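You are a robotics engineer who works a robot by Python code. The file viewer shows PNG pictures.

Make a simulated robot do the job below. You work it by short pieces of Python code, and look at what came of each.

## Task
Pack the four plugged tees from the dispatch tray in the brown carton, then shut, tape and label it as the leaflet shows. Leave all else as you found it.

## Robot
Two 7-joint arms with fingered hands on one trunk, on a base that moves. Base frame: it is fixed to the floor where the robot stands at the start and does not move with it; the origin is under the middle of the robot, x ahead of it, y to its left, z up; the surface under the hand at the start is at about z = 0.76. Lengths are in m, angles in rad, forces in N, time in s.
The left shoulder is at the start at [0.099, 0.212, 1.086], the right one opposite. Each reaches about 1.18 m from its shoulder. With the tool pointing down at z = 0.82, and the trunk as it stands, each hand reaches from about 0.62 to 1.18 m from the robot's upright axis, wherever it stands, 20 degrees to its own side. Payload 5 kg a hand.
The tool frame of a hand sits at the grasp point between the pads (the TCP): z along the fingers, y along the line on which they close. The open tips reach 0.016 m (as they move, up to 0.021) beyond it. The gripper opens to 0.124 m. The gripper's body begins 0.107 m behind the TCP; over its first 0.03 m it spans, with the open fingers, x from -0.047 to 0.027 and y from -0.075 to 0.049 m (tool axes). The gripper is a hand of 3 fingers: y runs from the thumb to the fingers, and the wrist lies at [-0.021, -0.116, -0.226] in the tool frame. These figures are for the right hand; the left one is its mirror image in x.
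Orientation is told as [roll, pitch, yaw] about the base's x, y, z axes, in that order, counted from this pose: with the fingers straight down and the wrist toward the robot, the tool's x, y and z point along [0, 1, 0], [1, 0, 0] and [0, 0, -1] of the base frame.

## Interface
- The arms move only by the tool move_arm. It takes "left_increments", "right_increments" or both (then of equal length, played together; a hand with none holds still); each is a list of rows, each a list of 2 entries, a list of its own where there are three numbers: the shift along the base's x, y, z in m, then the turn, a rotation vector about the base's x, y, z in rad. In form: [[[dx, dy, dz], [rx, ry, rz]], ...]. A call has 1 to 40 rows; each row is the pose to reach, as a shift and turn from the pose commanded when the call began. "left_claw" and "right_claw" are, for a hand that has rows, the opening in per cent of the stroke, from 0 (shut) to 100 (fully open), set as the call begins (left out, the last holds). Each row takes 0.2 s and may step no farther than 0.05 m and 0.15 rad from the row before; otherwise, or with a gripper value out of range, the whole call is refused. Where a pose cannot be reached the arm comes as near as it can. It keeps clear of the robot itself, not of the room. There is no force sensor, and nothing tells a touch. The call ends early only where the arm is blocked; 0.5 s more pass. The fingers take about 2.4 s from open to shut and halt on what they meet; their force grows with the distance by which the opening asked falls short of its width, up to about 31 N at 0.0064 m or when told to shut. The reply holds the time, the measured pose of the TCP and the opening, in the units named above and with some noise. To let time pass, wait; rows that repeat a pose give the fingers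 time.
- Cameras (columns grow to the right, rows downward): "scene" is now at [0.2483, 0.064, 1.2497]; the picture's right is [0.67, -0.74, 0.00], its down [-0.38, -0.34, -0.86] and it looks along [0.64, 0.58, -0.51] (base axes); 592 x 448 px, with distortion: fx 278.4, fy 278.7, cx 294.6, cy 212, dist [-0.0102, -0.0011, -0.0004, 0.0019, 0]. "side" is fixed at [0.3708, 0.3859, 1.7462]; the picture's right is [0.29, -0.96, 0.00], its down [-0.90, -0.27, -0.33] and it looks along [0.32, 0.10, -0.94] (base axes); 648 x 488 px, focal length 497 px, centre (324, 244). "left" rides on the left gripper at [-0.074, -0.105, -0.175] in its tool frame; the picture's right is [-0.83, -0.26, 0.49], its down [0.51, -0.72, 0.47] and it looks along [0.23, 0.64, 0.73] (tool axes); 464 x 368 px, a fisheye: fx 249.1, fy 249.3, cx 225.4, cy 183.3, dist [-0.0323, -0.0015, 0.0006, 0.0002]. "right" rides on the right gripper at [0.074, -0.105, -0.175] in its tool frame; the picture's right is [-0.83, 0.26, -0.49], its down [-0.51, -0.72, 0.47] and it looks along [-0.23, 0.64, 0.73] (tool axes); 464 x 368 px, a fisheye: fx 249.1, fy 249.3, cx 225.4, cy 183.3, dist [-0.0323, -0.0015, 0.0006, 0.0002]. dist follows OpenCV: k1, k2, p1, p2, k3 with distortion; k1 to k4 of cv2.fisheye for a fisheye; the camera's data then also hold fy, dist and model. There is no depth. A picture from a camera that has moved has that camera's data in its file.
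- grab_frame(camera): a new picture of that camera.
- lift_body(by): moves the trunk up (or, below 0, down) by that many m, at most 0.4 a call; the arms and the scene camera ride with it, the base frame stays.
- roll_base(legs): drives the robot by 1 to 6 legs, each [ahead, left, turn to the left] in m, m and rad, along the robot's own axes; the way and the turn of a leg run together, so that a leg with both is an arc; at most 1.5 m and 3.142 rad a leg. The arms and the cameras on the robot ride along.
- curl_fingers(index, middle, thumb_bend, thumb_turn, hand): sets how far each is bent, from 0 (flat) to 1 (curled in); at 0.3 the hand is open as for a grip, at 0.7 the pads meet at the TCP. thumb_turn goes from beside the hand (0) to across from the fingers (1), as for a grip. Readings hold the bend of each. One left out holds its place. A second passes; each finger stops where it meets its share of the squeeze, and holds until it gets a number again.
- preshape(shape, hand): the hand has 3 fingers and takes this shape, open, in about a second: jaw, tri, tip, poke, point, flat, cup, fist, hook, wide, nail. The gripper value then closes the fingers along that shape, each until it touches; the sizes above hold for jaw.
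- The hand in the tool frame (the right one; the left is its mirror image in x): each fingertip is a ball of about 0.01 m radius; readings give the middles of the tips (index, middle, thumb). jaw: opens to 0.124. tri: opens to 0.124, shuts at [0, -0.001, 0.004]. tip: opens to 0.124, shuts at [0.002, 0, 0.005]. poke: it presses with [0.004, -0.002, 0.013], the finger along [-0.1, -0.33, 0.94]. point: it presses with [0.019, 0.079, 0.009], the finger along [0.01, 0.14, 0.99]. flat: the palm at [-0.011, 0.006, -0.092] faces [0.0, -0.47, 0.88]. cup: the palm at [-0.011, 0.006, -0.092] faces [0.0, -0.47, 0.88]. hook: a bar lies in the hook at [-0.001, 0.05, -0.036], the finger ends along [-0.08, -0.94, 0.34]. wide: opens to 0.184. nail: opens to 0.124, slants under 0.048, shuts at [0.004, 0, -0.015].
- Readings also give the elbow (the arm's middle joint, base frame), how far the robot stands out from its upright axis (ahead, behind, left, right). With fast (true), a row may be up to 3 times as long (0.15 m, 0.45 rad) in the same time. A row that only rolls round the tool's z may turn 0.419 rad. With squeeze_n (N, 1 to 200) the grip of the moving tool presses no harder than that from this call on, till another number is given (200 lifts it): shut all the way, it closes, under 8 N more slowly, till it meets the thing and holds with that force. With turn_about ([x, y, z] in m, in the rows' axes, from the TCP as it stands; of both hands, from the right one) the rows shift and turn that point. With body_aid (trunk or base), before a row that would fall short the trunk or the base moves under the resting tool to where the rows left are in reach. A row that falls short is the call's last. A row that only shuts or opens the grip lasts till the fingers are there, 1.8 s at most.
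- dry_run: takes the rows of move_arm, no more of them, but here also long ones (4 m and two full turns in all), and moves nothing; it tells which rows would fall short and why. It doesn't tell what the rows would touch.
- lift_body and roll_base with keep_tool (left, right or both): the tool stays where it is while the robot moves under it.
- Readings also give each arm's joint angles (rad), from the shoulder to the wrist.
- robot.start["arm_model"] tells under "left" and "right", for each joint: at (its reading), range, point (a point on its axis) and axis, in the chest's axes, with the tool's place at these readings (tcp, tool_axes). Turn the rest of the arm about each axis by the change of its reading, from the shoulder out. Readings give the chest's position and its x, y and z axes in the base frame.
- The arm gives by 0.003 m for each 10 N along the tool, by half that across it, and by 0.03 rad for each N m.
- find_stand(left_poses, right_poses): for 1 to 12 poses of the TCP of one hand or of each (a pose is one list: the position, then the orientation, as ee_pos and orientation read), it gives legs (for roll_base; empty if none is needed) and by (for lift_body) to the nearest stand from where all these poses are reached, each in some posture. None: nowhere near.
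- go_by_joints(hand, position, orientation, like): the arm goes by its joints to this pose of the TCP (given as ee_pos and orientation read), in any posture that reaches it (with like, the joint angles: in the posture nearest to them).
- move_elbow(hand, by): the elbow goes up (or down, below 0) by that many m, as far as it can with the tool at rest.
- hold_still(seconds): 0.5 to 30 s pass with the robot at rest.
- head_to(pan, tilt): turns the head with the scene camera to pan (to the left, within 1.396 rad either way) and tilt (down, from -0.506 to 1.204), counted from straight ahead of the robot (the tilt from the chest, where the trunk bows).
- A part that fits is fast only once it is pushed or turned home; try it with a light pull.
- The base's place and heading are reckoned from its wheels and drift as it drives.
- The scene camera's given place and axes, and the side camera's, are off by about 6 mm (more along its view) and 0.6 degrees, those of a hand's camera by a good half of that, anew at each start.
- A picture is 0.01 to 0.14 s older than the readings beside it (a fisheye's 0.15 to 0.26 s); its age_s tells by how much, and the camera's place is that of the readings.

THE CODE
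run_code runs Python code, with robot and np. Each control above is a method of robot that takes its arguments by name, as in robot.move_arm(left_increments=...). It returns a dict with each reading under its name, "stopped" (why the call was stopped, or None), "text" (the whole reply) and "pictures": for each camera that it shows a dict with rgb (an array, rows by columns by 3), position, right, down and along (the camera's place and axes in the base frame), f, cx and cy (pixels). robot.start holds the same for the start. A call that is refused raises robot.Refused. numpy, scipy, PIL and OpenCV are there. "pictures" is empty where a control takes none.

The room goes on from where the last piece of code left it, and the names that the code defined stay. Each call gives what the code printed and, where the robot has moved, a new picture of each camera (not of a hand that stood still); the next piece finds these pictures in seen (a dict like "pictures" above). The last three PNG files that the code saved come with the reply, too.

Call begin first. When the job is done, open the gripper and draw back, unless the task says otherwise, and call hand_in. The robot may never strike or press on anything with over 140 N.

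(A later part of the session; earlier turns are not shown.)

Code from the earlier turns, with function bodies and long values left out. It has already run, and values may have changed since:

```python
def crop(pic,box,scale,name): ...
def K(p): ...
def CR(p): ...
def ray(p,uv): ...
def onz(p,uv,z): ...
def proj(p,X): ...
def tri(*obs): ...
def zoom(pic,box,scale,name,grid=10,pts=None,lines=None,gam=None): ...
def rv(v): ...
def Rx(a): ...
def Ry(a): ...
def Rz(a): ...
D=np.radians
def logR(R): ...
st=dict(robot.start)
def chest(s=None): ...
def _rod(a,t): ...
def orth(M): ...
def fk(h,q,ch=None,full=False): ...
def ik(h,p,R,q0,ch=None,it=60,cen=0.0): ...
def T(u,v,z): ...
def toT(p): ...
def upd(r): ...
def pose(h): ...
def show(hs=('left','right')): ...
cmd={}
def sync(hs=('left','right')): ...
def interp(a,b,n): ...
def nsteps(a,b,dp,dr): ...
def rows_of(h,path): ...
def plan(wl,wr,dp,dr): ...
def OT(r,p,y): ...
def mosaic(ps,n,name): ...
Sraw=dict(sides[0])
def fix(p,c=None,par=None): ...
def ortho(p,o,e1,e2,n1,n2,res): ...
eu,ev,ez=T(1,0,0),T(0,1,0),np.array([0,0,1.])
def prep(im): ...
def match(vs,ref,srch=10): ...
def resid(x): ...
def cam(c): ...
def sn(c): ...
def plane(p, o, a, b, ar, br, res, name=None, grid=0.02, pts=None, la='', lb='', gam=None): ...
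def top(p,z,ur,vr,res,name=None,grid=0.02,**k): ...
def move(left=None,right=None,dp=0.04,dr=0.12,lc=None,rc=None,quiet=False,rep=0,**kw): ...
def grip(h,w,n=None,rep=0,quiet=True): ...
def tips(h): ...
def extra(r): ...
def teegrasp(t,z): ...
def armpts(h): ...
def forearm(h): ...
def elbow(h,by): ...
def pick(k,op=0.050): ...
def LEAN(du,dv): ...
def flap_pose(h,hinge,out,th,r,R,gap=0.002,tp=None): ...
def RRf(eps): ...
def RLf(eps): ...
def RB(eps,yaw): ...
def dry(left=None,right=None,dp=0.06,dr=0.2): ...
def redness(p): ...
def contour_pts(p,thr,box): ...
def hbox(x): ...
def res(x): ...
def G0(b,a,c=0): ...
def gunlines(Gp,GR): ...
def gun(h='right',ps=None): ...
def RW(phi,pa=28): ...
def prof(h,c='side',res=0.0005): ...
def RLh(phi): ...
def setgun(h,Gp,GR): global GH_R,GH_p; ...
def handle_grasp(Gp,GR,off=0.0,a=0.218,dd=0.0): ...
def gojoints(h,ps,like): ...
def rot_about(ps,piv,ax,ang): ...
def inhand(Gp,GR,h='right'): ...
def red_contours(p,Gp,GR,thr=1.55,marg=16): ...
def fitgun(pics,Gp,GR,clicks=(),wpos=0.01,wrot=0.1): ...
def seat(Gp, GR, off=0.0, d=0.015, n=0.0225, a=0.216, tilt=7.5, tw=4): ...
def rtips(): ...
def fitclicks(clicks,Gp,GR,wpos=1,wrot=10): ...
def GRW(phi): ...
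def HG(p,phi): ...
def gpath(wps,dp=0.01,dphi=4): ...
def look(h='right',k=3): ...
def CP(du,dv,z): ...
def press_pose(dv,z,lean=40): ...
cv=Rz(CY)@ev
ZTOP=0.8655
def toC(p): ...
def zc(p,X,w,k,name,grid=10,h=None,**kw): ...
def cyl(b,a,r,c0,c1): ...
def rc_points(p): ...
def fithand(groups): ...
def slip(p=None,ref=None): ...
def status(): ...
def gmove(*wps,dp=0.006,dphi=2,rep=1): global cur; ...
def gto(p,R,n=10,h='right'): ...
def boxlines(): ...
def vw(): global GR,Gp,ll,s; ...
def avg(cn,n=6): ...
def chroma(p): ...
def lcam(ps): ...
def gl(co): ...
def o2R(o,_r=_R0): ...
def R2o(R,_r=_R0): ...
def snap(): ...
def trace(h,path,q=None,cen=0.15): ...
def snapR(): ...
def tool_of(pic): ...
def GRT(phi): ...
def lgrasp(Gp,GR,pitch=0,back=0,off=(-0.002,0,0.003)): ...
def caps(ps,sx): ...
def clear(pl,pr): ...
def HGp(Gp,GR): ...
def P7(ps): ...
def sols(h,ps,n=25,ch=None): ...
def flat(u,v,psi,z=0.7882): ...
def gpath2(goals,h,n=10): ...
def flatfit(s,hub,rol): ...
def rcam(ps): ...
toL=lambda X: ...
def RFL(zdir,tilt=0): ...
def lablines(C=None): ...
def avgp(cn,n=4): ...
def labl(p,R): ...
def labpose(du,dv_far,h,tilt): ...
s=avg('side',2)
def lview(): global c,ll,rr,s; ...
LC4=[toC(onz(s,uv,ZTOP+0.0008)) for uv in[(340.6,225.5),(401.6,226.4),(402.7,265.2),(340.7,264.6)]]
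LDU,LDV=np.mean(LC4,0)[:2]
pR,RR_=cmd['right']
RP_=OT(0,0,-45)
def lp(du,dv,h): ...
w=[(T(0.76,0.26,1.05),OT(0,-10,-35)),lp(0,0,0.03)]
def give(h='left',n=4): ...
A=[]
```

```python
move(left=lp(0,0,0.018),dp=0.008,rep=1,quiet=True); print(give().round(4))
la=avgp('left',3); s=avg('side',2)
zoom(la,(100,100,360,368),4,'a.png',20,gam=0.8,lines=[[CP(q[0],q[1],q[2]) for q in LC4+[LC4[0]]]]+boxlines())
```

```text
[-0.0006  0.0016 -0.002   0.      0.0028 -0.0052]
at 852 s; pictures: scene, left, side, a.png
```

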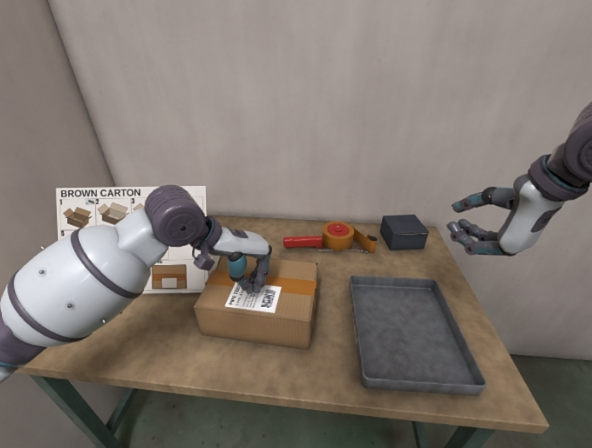

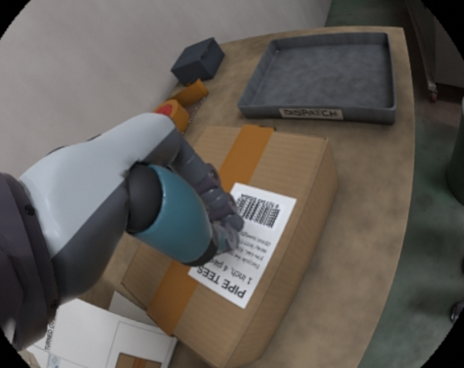

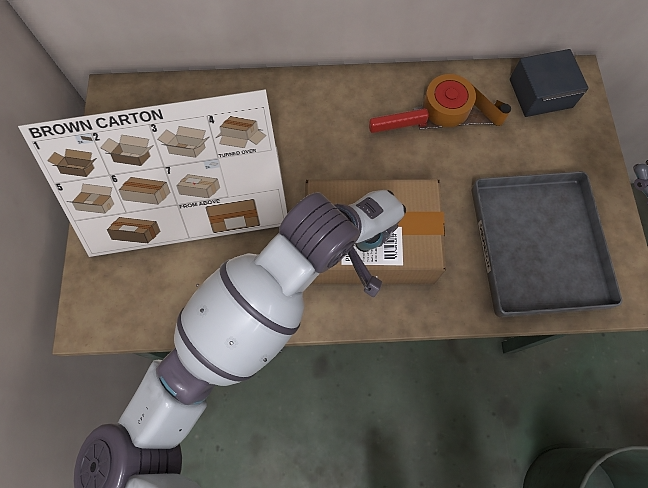

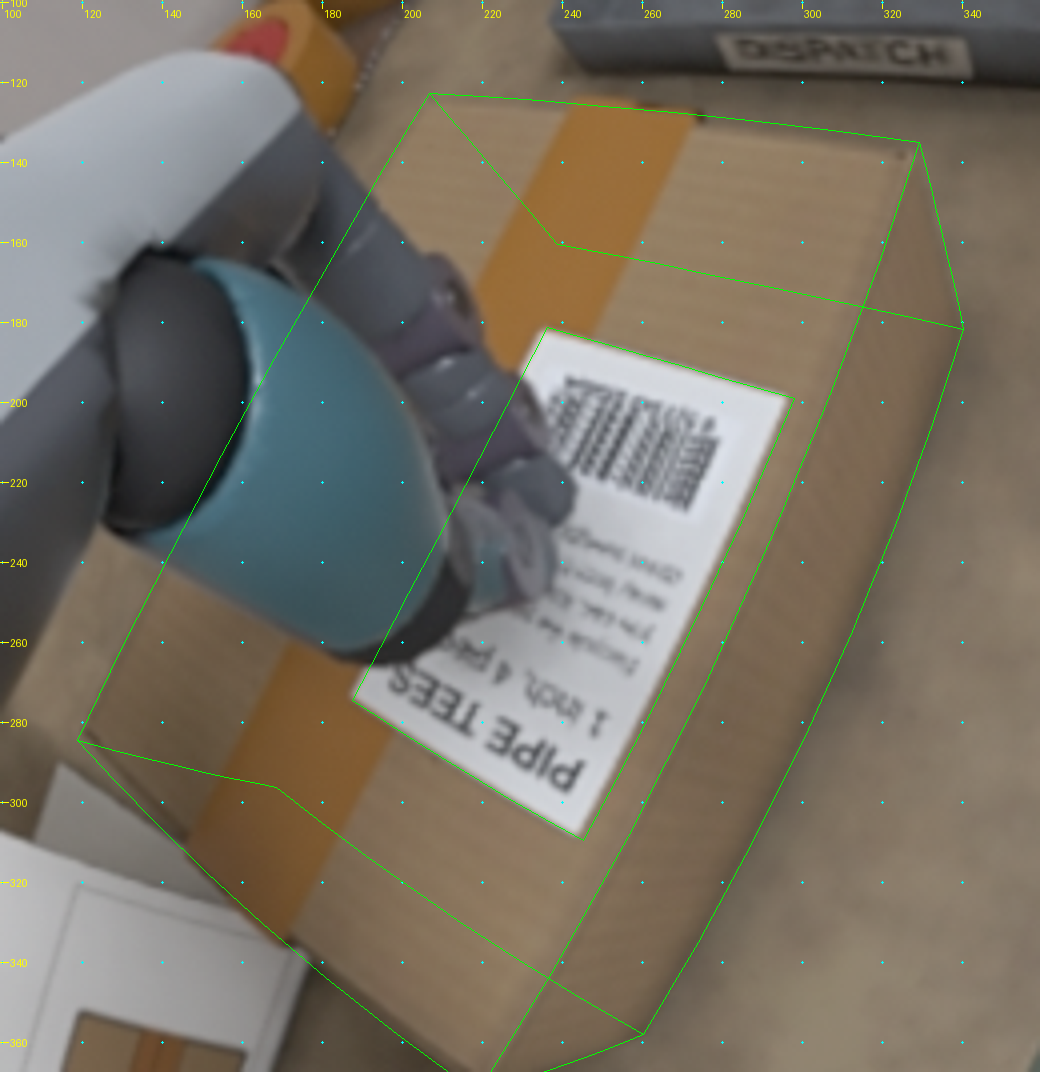

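```python
tipo=RP_@np.array([-0.0083,0.0055,0]); 
def lq(du,dv,h):
    p,R=lp(du,dv,h); return (p-tipo,R)
grid_=[(0,0.022),(0,0.045),(0.026,0.045),(0.026,0.015),(0.026,-0.015),(0.026,-0.045),(0,-0.045),(0,-0.022),(-0.026,-0.045),(-0.026,-0.015),(-0.026,0.015),(-0.026,0.045)]
for du,dv in grid_:
    move(left=lq(du,dv,0.012),dp=0.02,rep=1,quiet=True); g0=give(n=1)
    move(left=[lq(du,dv,0.004),lq(du,dv,-0.0003),],dp=0.005,rep=3,quiet=True); g1_=give(n=1)
    print((du,dv),'give mm %.1f'%((g1_[2]-g0[2])*1000),'free',round(g0[2]*1000,1))
    move(left=lq(du,dv,0.012),dp=0.012,quiet=True)
move(left=lq(0,0,0.05),dp=0.02,rep=1)
la=avgp('left',3); zoom(la,(100,100,360,368),4,'a.png',20,gam=0.8,lines=[[CP(q[0],q[1],q[2]) for q in LC4+[LC4[0]]]])
```

```text
(0, 0.022) give mm 2.1 free -2.1
(0, 0.045) give mm 1.2 free -1.3
(0.026, 0.045) give mm 2.7 free -1.2
(0.026, 0.015) give mm 4.1 free -3.4
(0.026, -0.015) give mm 2.0 free -1.6
(0.026, -0.045) give mm -0.5 free -0.0
(0, -0.045) give mm -0.6 free 0.6
(0, -0.022) give mm -0.3 free 1.0
(-0.026, -0.045) give mm -0.0 free 0.7
(-0.026, -0.015) give mm 1.2 free -0.8
(-0.026, 0.015) give mm 1.6 free -0.5
(-0.026, 0.045) give mm 0.9 free -1.2
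left T [0.7787 0.1469 0.9331] o [ -0.1   0.1 -45.2] w 0.0001 q [ 1.26  0.83 -0.6   2.06  1.14 -1.4   0.09] elb [0.434 0.534 0.972]
   err {'left': ([-0.0021, 0.0025, 0.002], [0.0, 0.001, -0.004])}
at 890 s; pictures: scene, left, side, a.png
```

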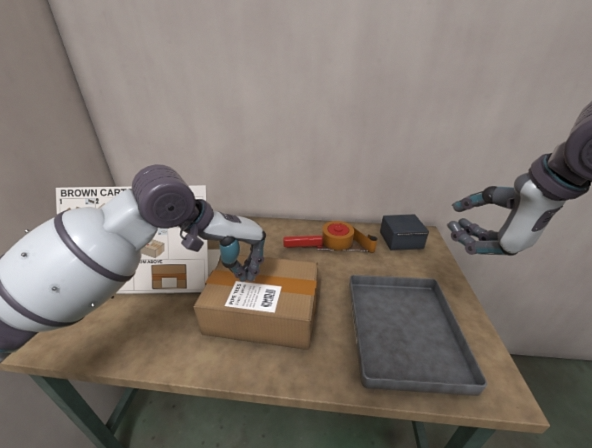

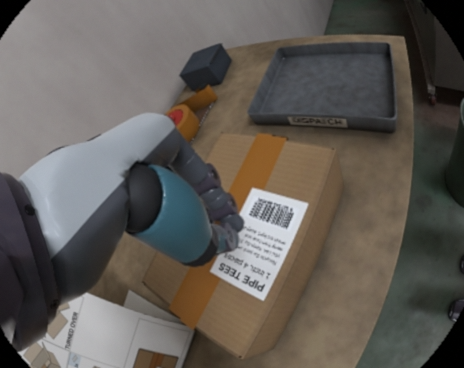

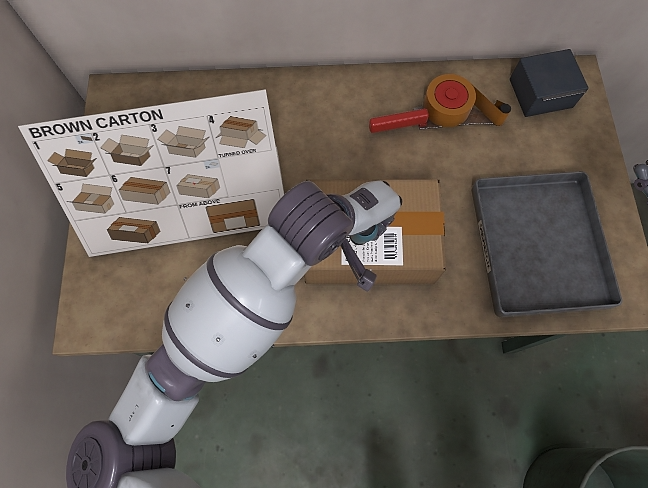

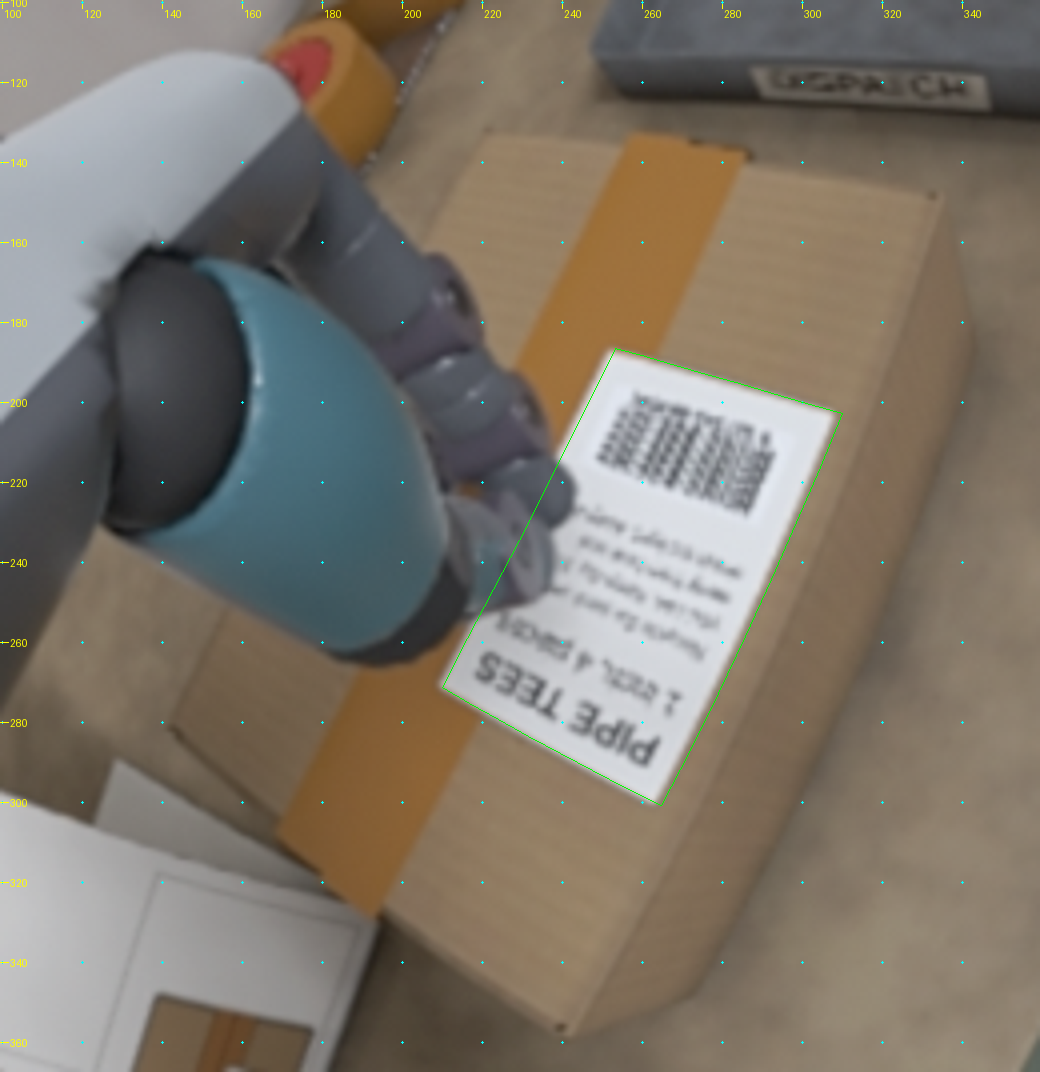

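```python
for du,dv in grid_:
    move(left=lq(du,dv,0.010),dp=0.02,rep=1,quiet=True); g0=give(n=1)
    move(left=[lq(du,dv,0.003),lq(du,dv,-0.0025),],dp=0.004,rep=3,quiet=True); g1_=give(n=1)
    print((du,dv),'give mm %.1f'%((g1_[2]-g0[2])*1000),'free',round(g0[2]*1000,1))
    move(left=lq(du,dv,0.010),dp=0.013,quiet=True)
move(left=lq(0,0,0.05),dp=0.02,rep=1)
la=avgp('left',3); zoom(la,(100,100,360,368),4,'a.png',20,gam=0.8,lines=[[CP(q[0],q[1],q[2]) for q in LC4+[LC4[0]]]])
```

```text
(0, 0.022) give mm 3.4 free -0.2
(0, 0.045) give mm 3.1 free -1.6
(0.026, 0.045) give mm 4.2 free -1.6
(0.026, 0.015) give mm 1.8 free -0.3
(0.026, -0.015) give mm 1.7 free -0.3
(0.026, -0.045) give mm 2.7 free -0.7
(0, -0.045) give mm 1.6 free 0.6
(0, -0.022) give mm 3.4 free -1.3
(-0.026, -0.045) give mm 2.6 free -0.4
(-0.026, -0.015) give mm 2.9 free -1.4
(-0.026, 0.015) give mm 2.2 free -0.9
(-0.026, 0.045) give mm 4.5 free -2.7
left T [0.7826 0.1473 0.9268] o [ -0.2  -0.1 -45.3] w 0.0001 q [ 1.25  0.83 -0.61  2.05  1.13 -1.38  0.08] elb [0.435 0.532 0.968]
   err {'left': ([0.0017, 0.003, -0.0043], [-0.003, 0.001, -0.005])}
at 929 s; pictures: scene, left, side, a.png
```

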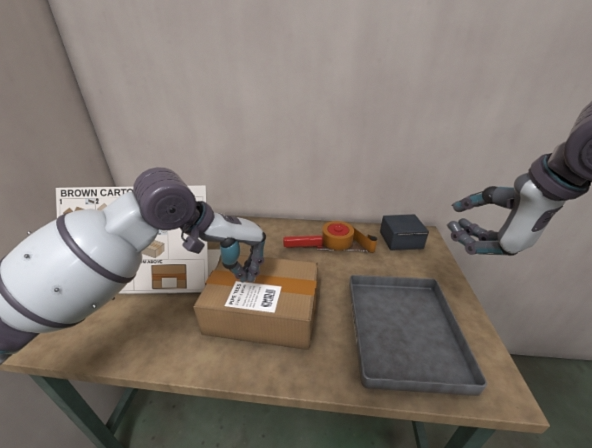

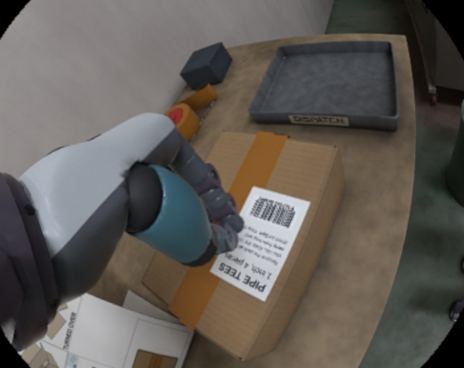

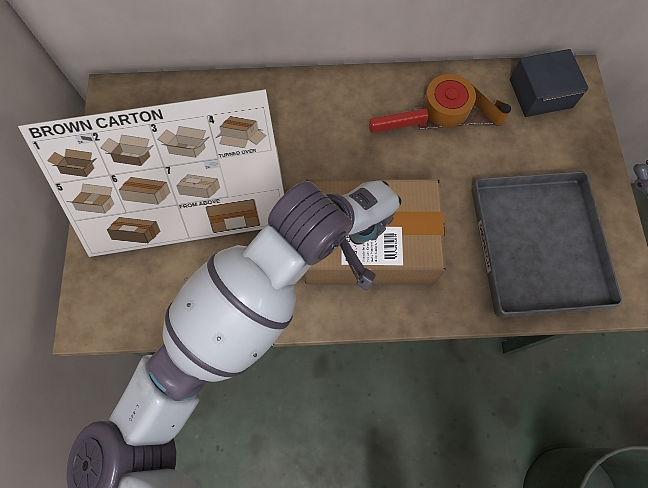

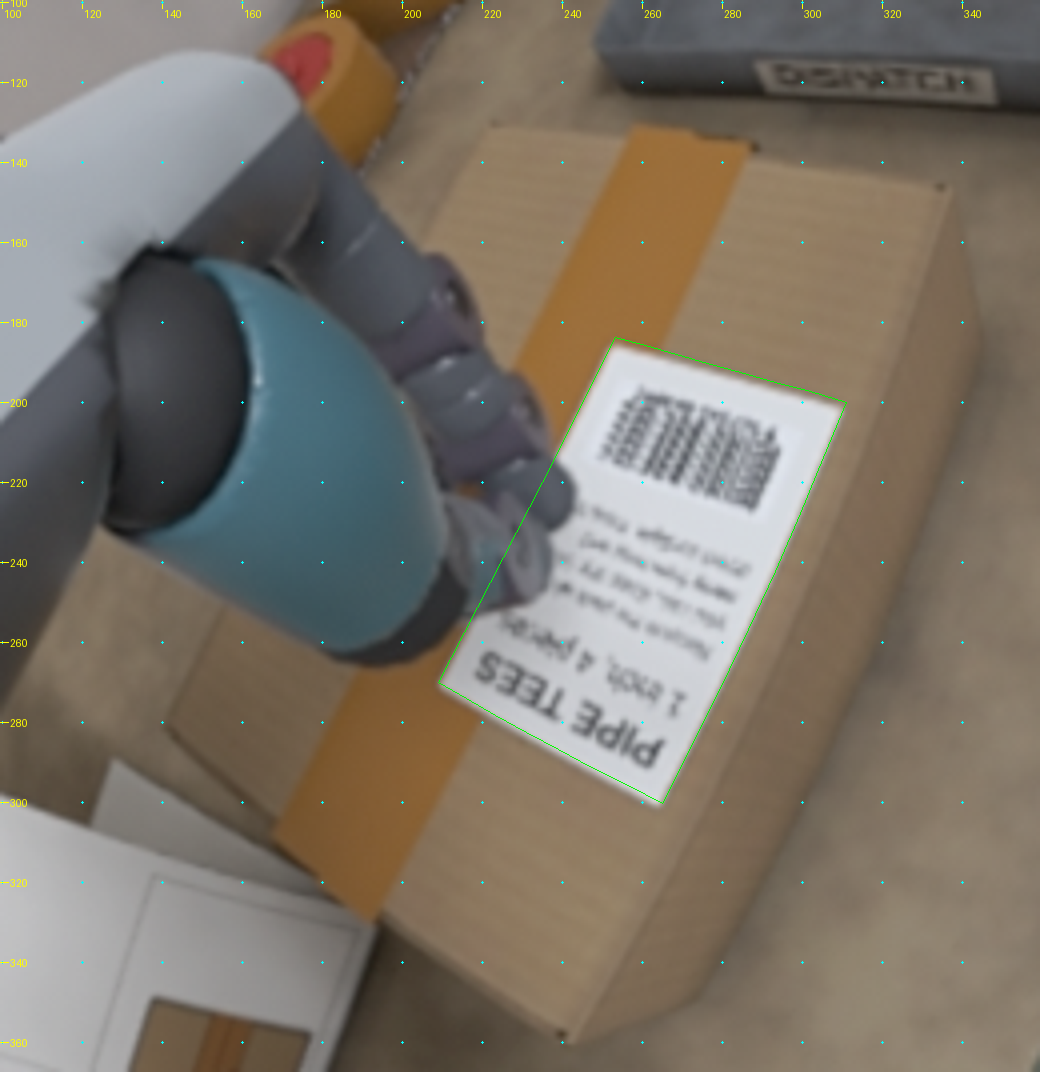

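```python
sb=avg('side',3)
move(left=[lq(0,0.0,0.010)],dp=0.02,rep=1,quiet=True); g0=give(n=1)
move(left=[lq(0,0,0.003),lq(0,0,-0.0012)],dp=0.004,rep=2,quiet=True); print((give(n=1)-g0).round(4))
move(left=lq(0,-0.008,-0.0012),dp=0.002,rep=1,quiet=True); print((give(n=1)-g0).round(4))
move(left=lq(0,-0.008,0.012),dp=0.006,quiet=True)
move(left=[lq(0,0.0,0.06),(T(0.72,0.36,1.08),OT(0,-15,-30))],rep=1); forearm('left')
s=avg('side',3)
TG2=[[CP(q[0],q[1],q[2]) for q in LC4+[LC4[0]]]]
zoom(s,(290,165,460,295),7,'a.png',20,gam=0.8,lines=TG2+boxlines()[2:4])
```

```text
[ 0.0004  0.0014  0.0028 -0.0007 -0.0007 -0.    ]
[ 0.0013  0.0014  0.0031 -0.0007 -0.0007  0.002 ]
left T [0.7205 0.3622 1.082 ] o [  0.  -14.8 -30. ] w 0.0001 q [ 0.6   1.3   0.26  2.18  1.47 -1.1   0.07] elb [0.229 0.658 1.09 ]
   err {'left': ([0.0005, 0.0022, 0.002], [0.001, 0.002, 0.0])}
left elbow [0.232 0.658 1.085] bulge [0.439 0.563 1.188] wrist [0.586 0.465 1.27 ]
at 936 s; pictures: scene, left, side, a.png
```

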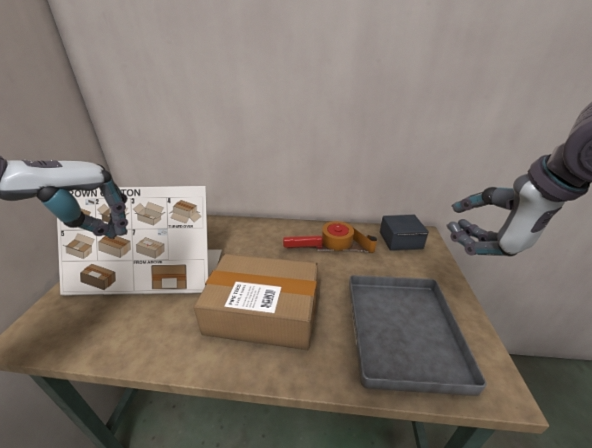

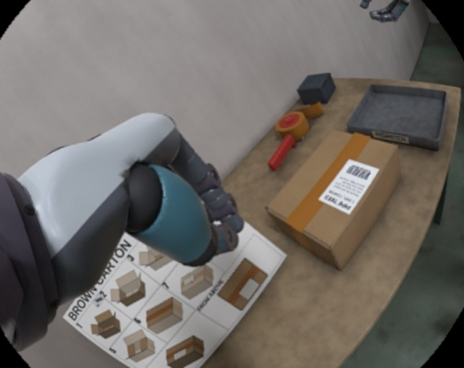

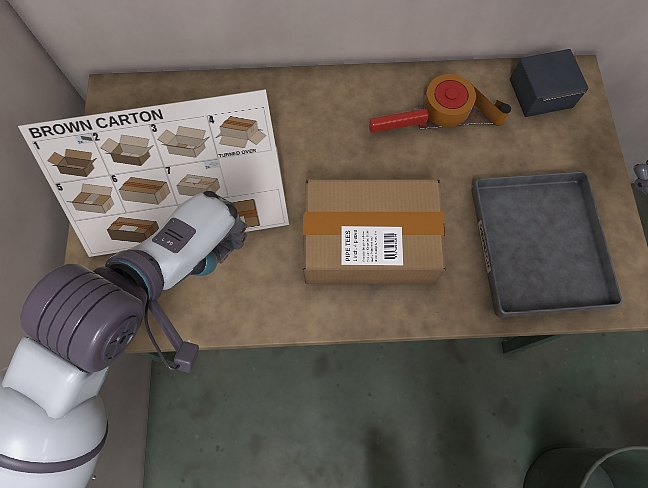

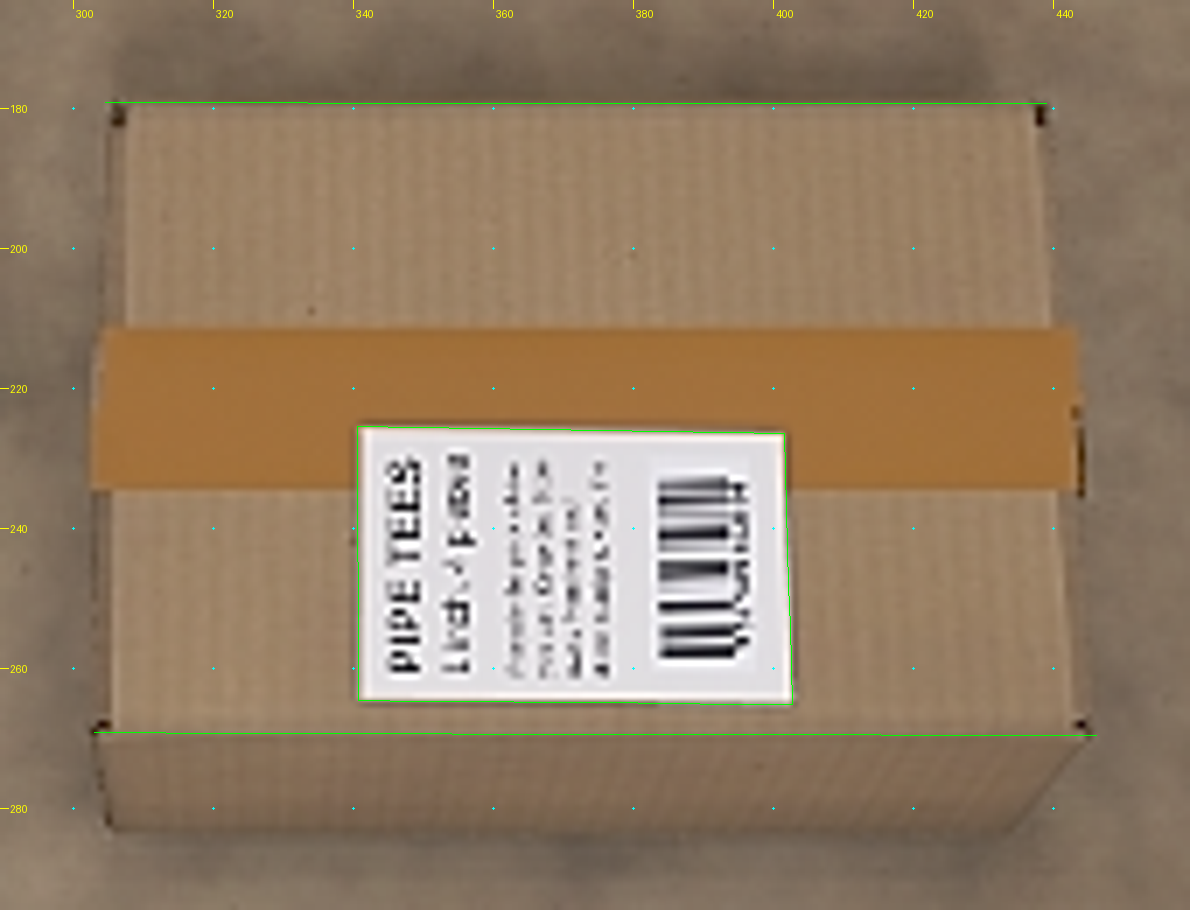

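```python
ps=(T(0.80,-0.20,1.0),RFL(Rz(D(75))@eu,15)); print(proj(rcam(ps),CP(0,-0.1315,0.82)))
if dry(right=ps):
    move(right=ps,rep=1); forearm('right')
    ra=avgp('right',3); zc(ra,CP(0,-0.1315,0.82),80,6,'a.png',0,gam=0.6)
s=avg('side',2)
mosaic([zoom(p,(0,0,648,488),1.5,None,50) for p in(Sraw,s)],2,'b.png')
```

```text
[196.8918 225.5339]
['every row is in reach']
right T [ 0.7999 -0.2     1.0005] o [   0.7   74.7 -104.1] w 0.0143 q [ 1.6   1.13 -1.02  1.96 -1.37  1.17 -0.61] elb [ 0.389 -0.649  1.105]
   err {'right': ([-0.0001, 0.0, 0.0005], [-0.006, -0.002, 0.002])}
right elbow [ 0.387 -0.647  1.105] bulge [ 0.59  -0.506  1.139] wrist [ 0.73  -0.375  1.17 ]
at 938 s; pictures: scene, right, side, a.png, b.png
```

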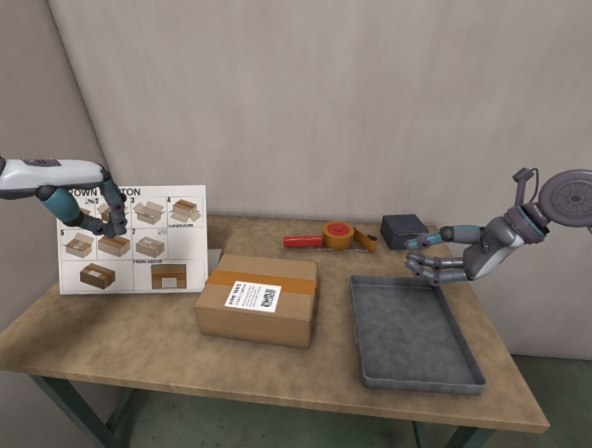

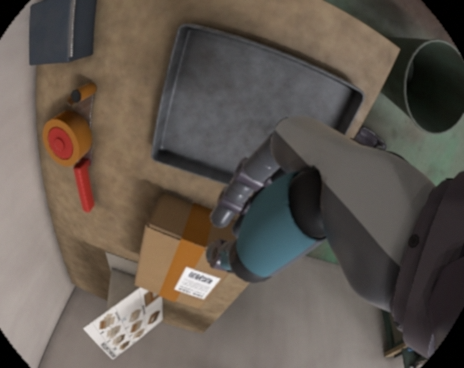

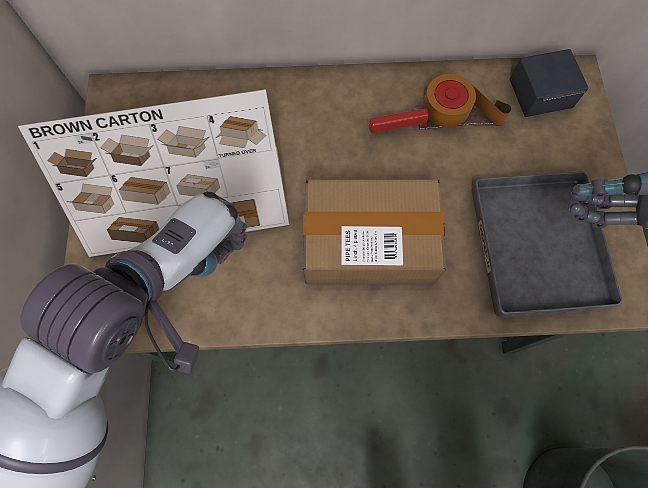

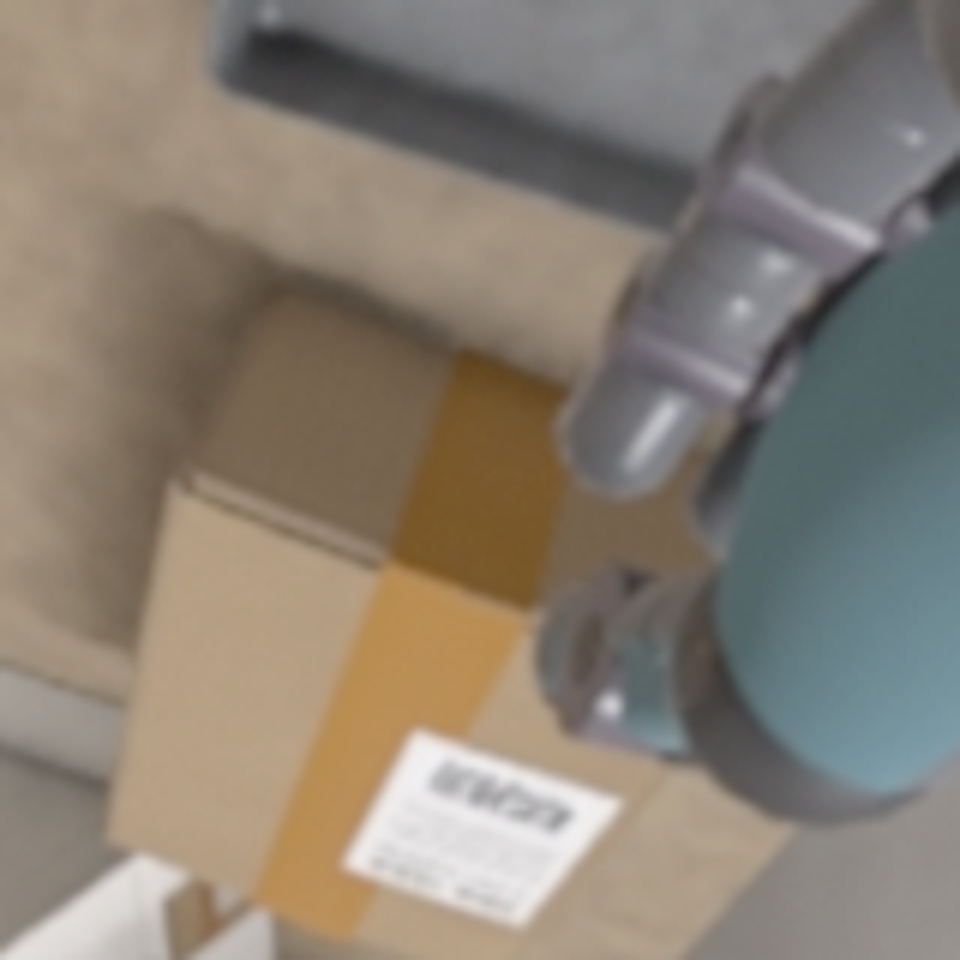

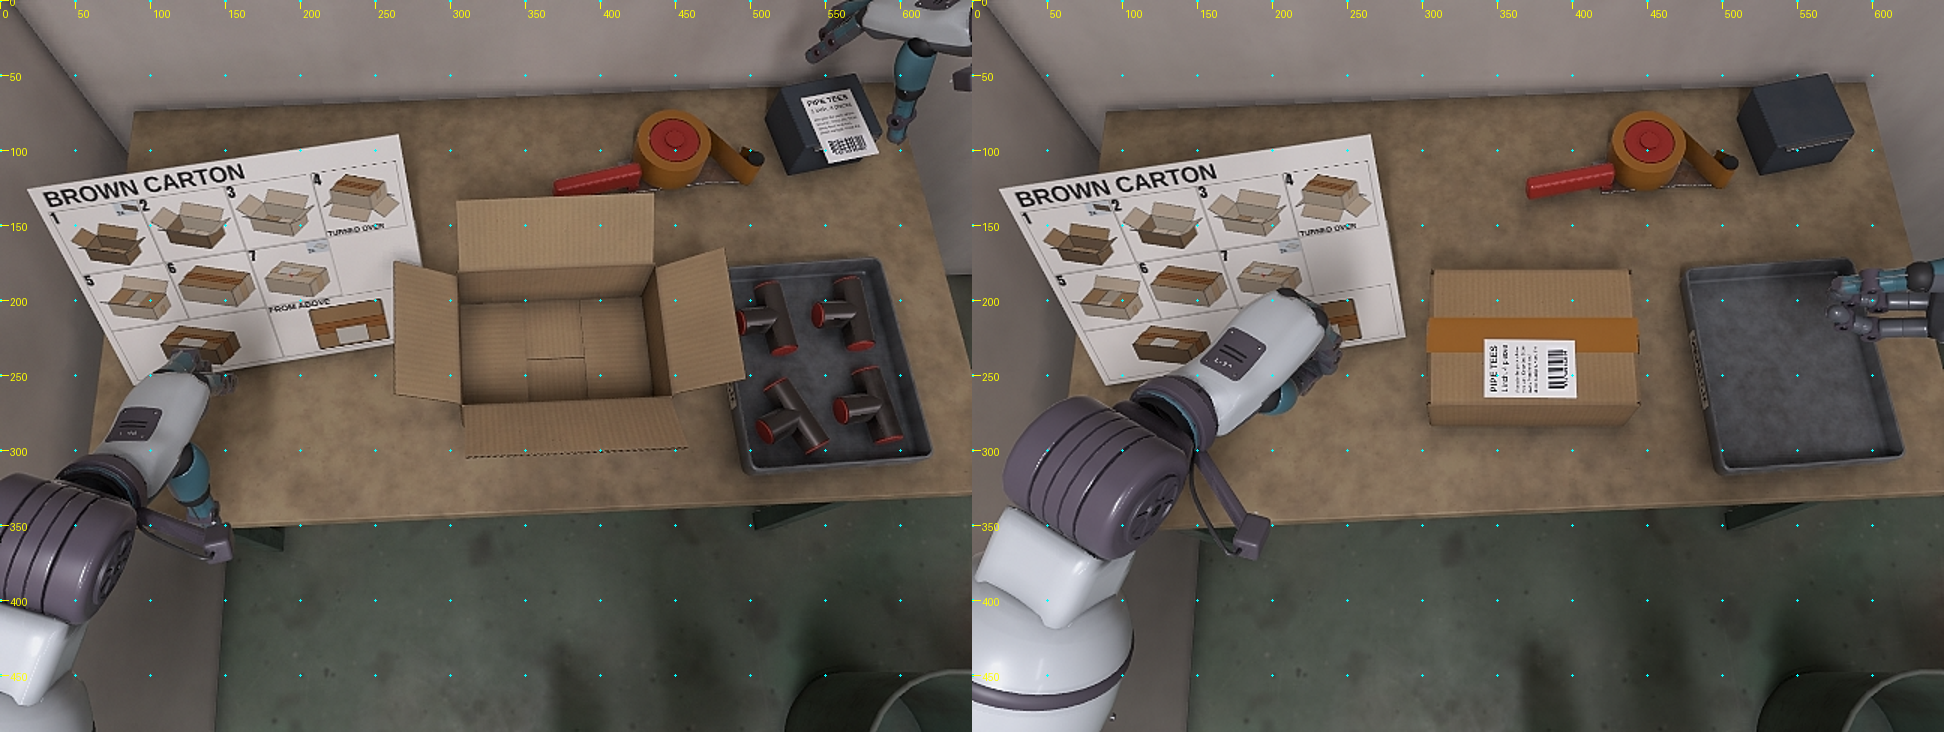

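```python
wr_=[(T(0.78,-0.30,1.12),RFL(Rz(D(35))@eu,25))]; wl_=[(T(0.70,0.36,1.14),OT(0,-15,-30))]
if dry(left=wl_,right=wr_):
    move(left=wl_,right=wr_,lc=100,rc=100,rep=6,squeeze_n=200); forearm('left'); forearm('right')
r=upd(robot.hold_still(seconds=3)); print(st['left_grip_width'],st['right_grip_width'])
```

```text
['every row is in reach']
left T [0.7003 0.3626 1.1402] o [  0.  -14.8 -30. ] w 0.1231 q [ 0.65  1.35  0.34  2.2   1.57 -1.18  0.11] elb [0.235 0.665 1.112]
right T [ 0.7784 -0.3014  1.1204] o [   0.7   65.1 -143.8] w 0.1172 q [ 1.84  1.26 -0.98  2.16 -1.58  1.42  0.26] elb [ 0.343 -0.673  1.174]
   err {'left': ([0.0003, 0.0026, 0.0002], [0.001, 0.002, 0.0]), 'right': ([-0.0016, -0.0014, 0.0004], [-0.003, -0.004, 0.009])}
left elbow [0.234 0.666 1.111] bulge [0.427 0.567 1.233] wrist [0.565 0.466 1.327]
right elbow [ 0.349 -0.675  1.174] bulge [ 0.523 -0.517  1.258] wrist [ 0.639 -0.373  1.32 ]
0.1231 0.1172
at 944 s; pictures: scene, right, left, side
```

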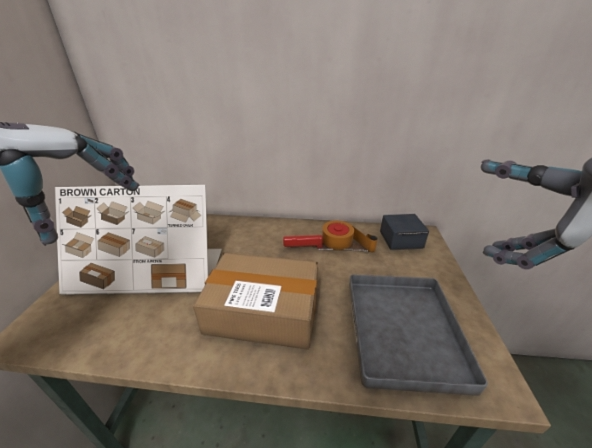

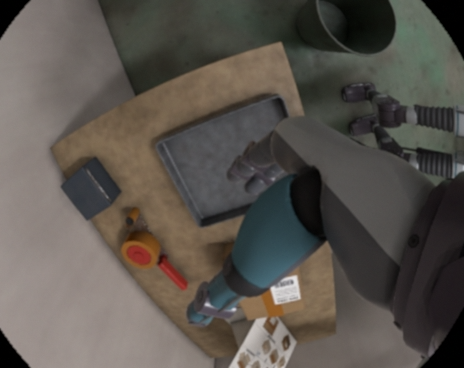

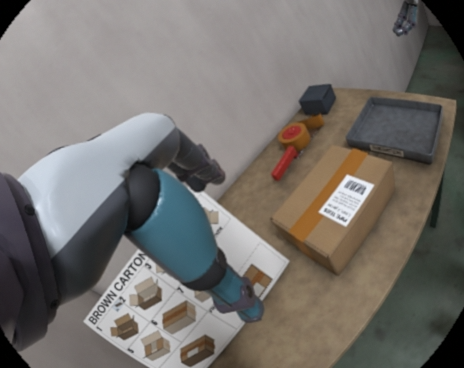

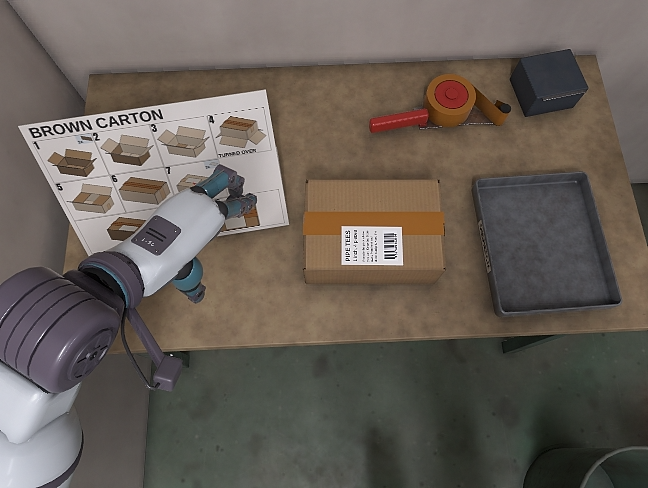

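Request:
hand_in()

```text
Handed in.
```

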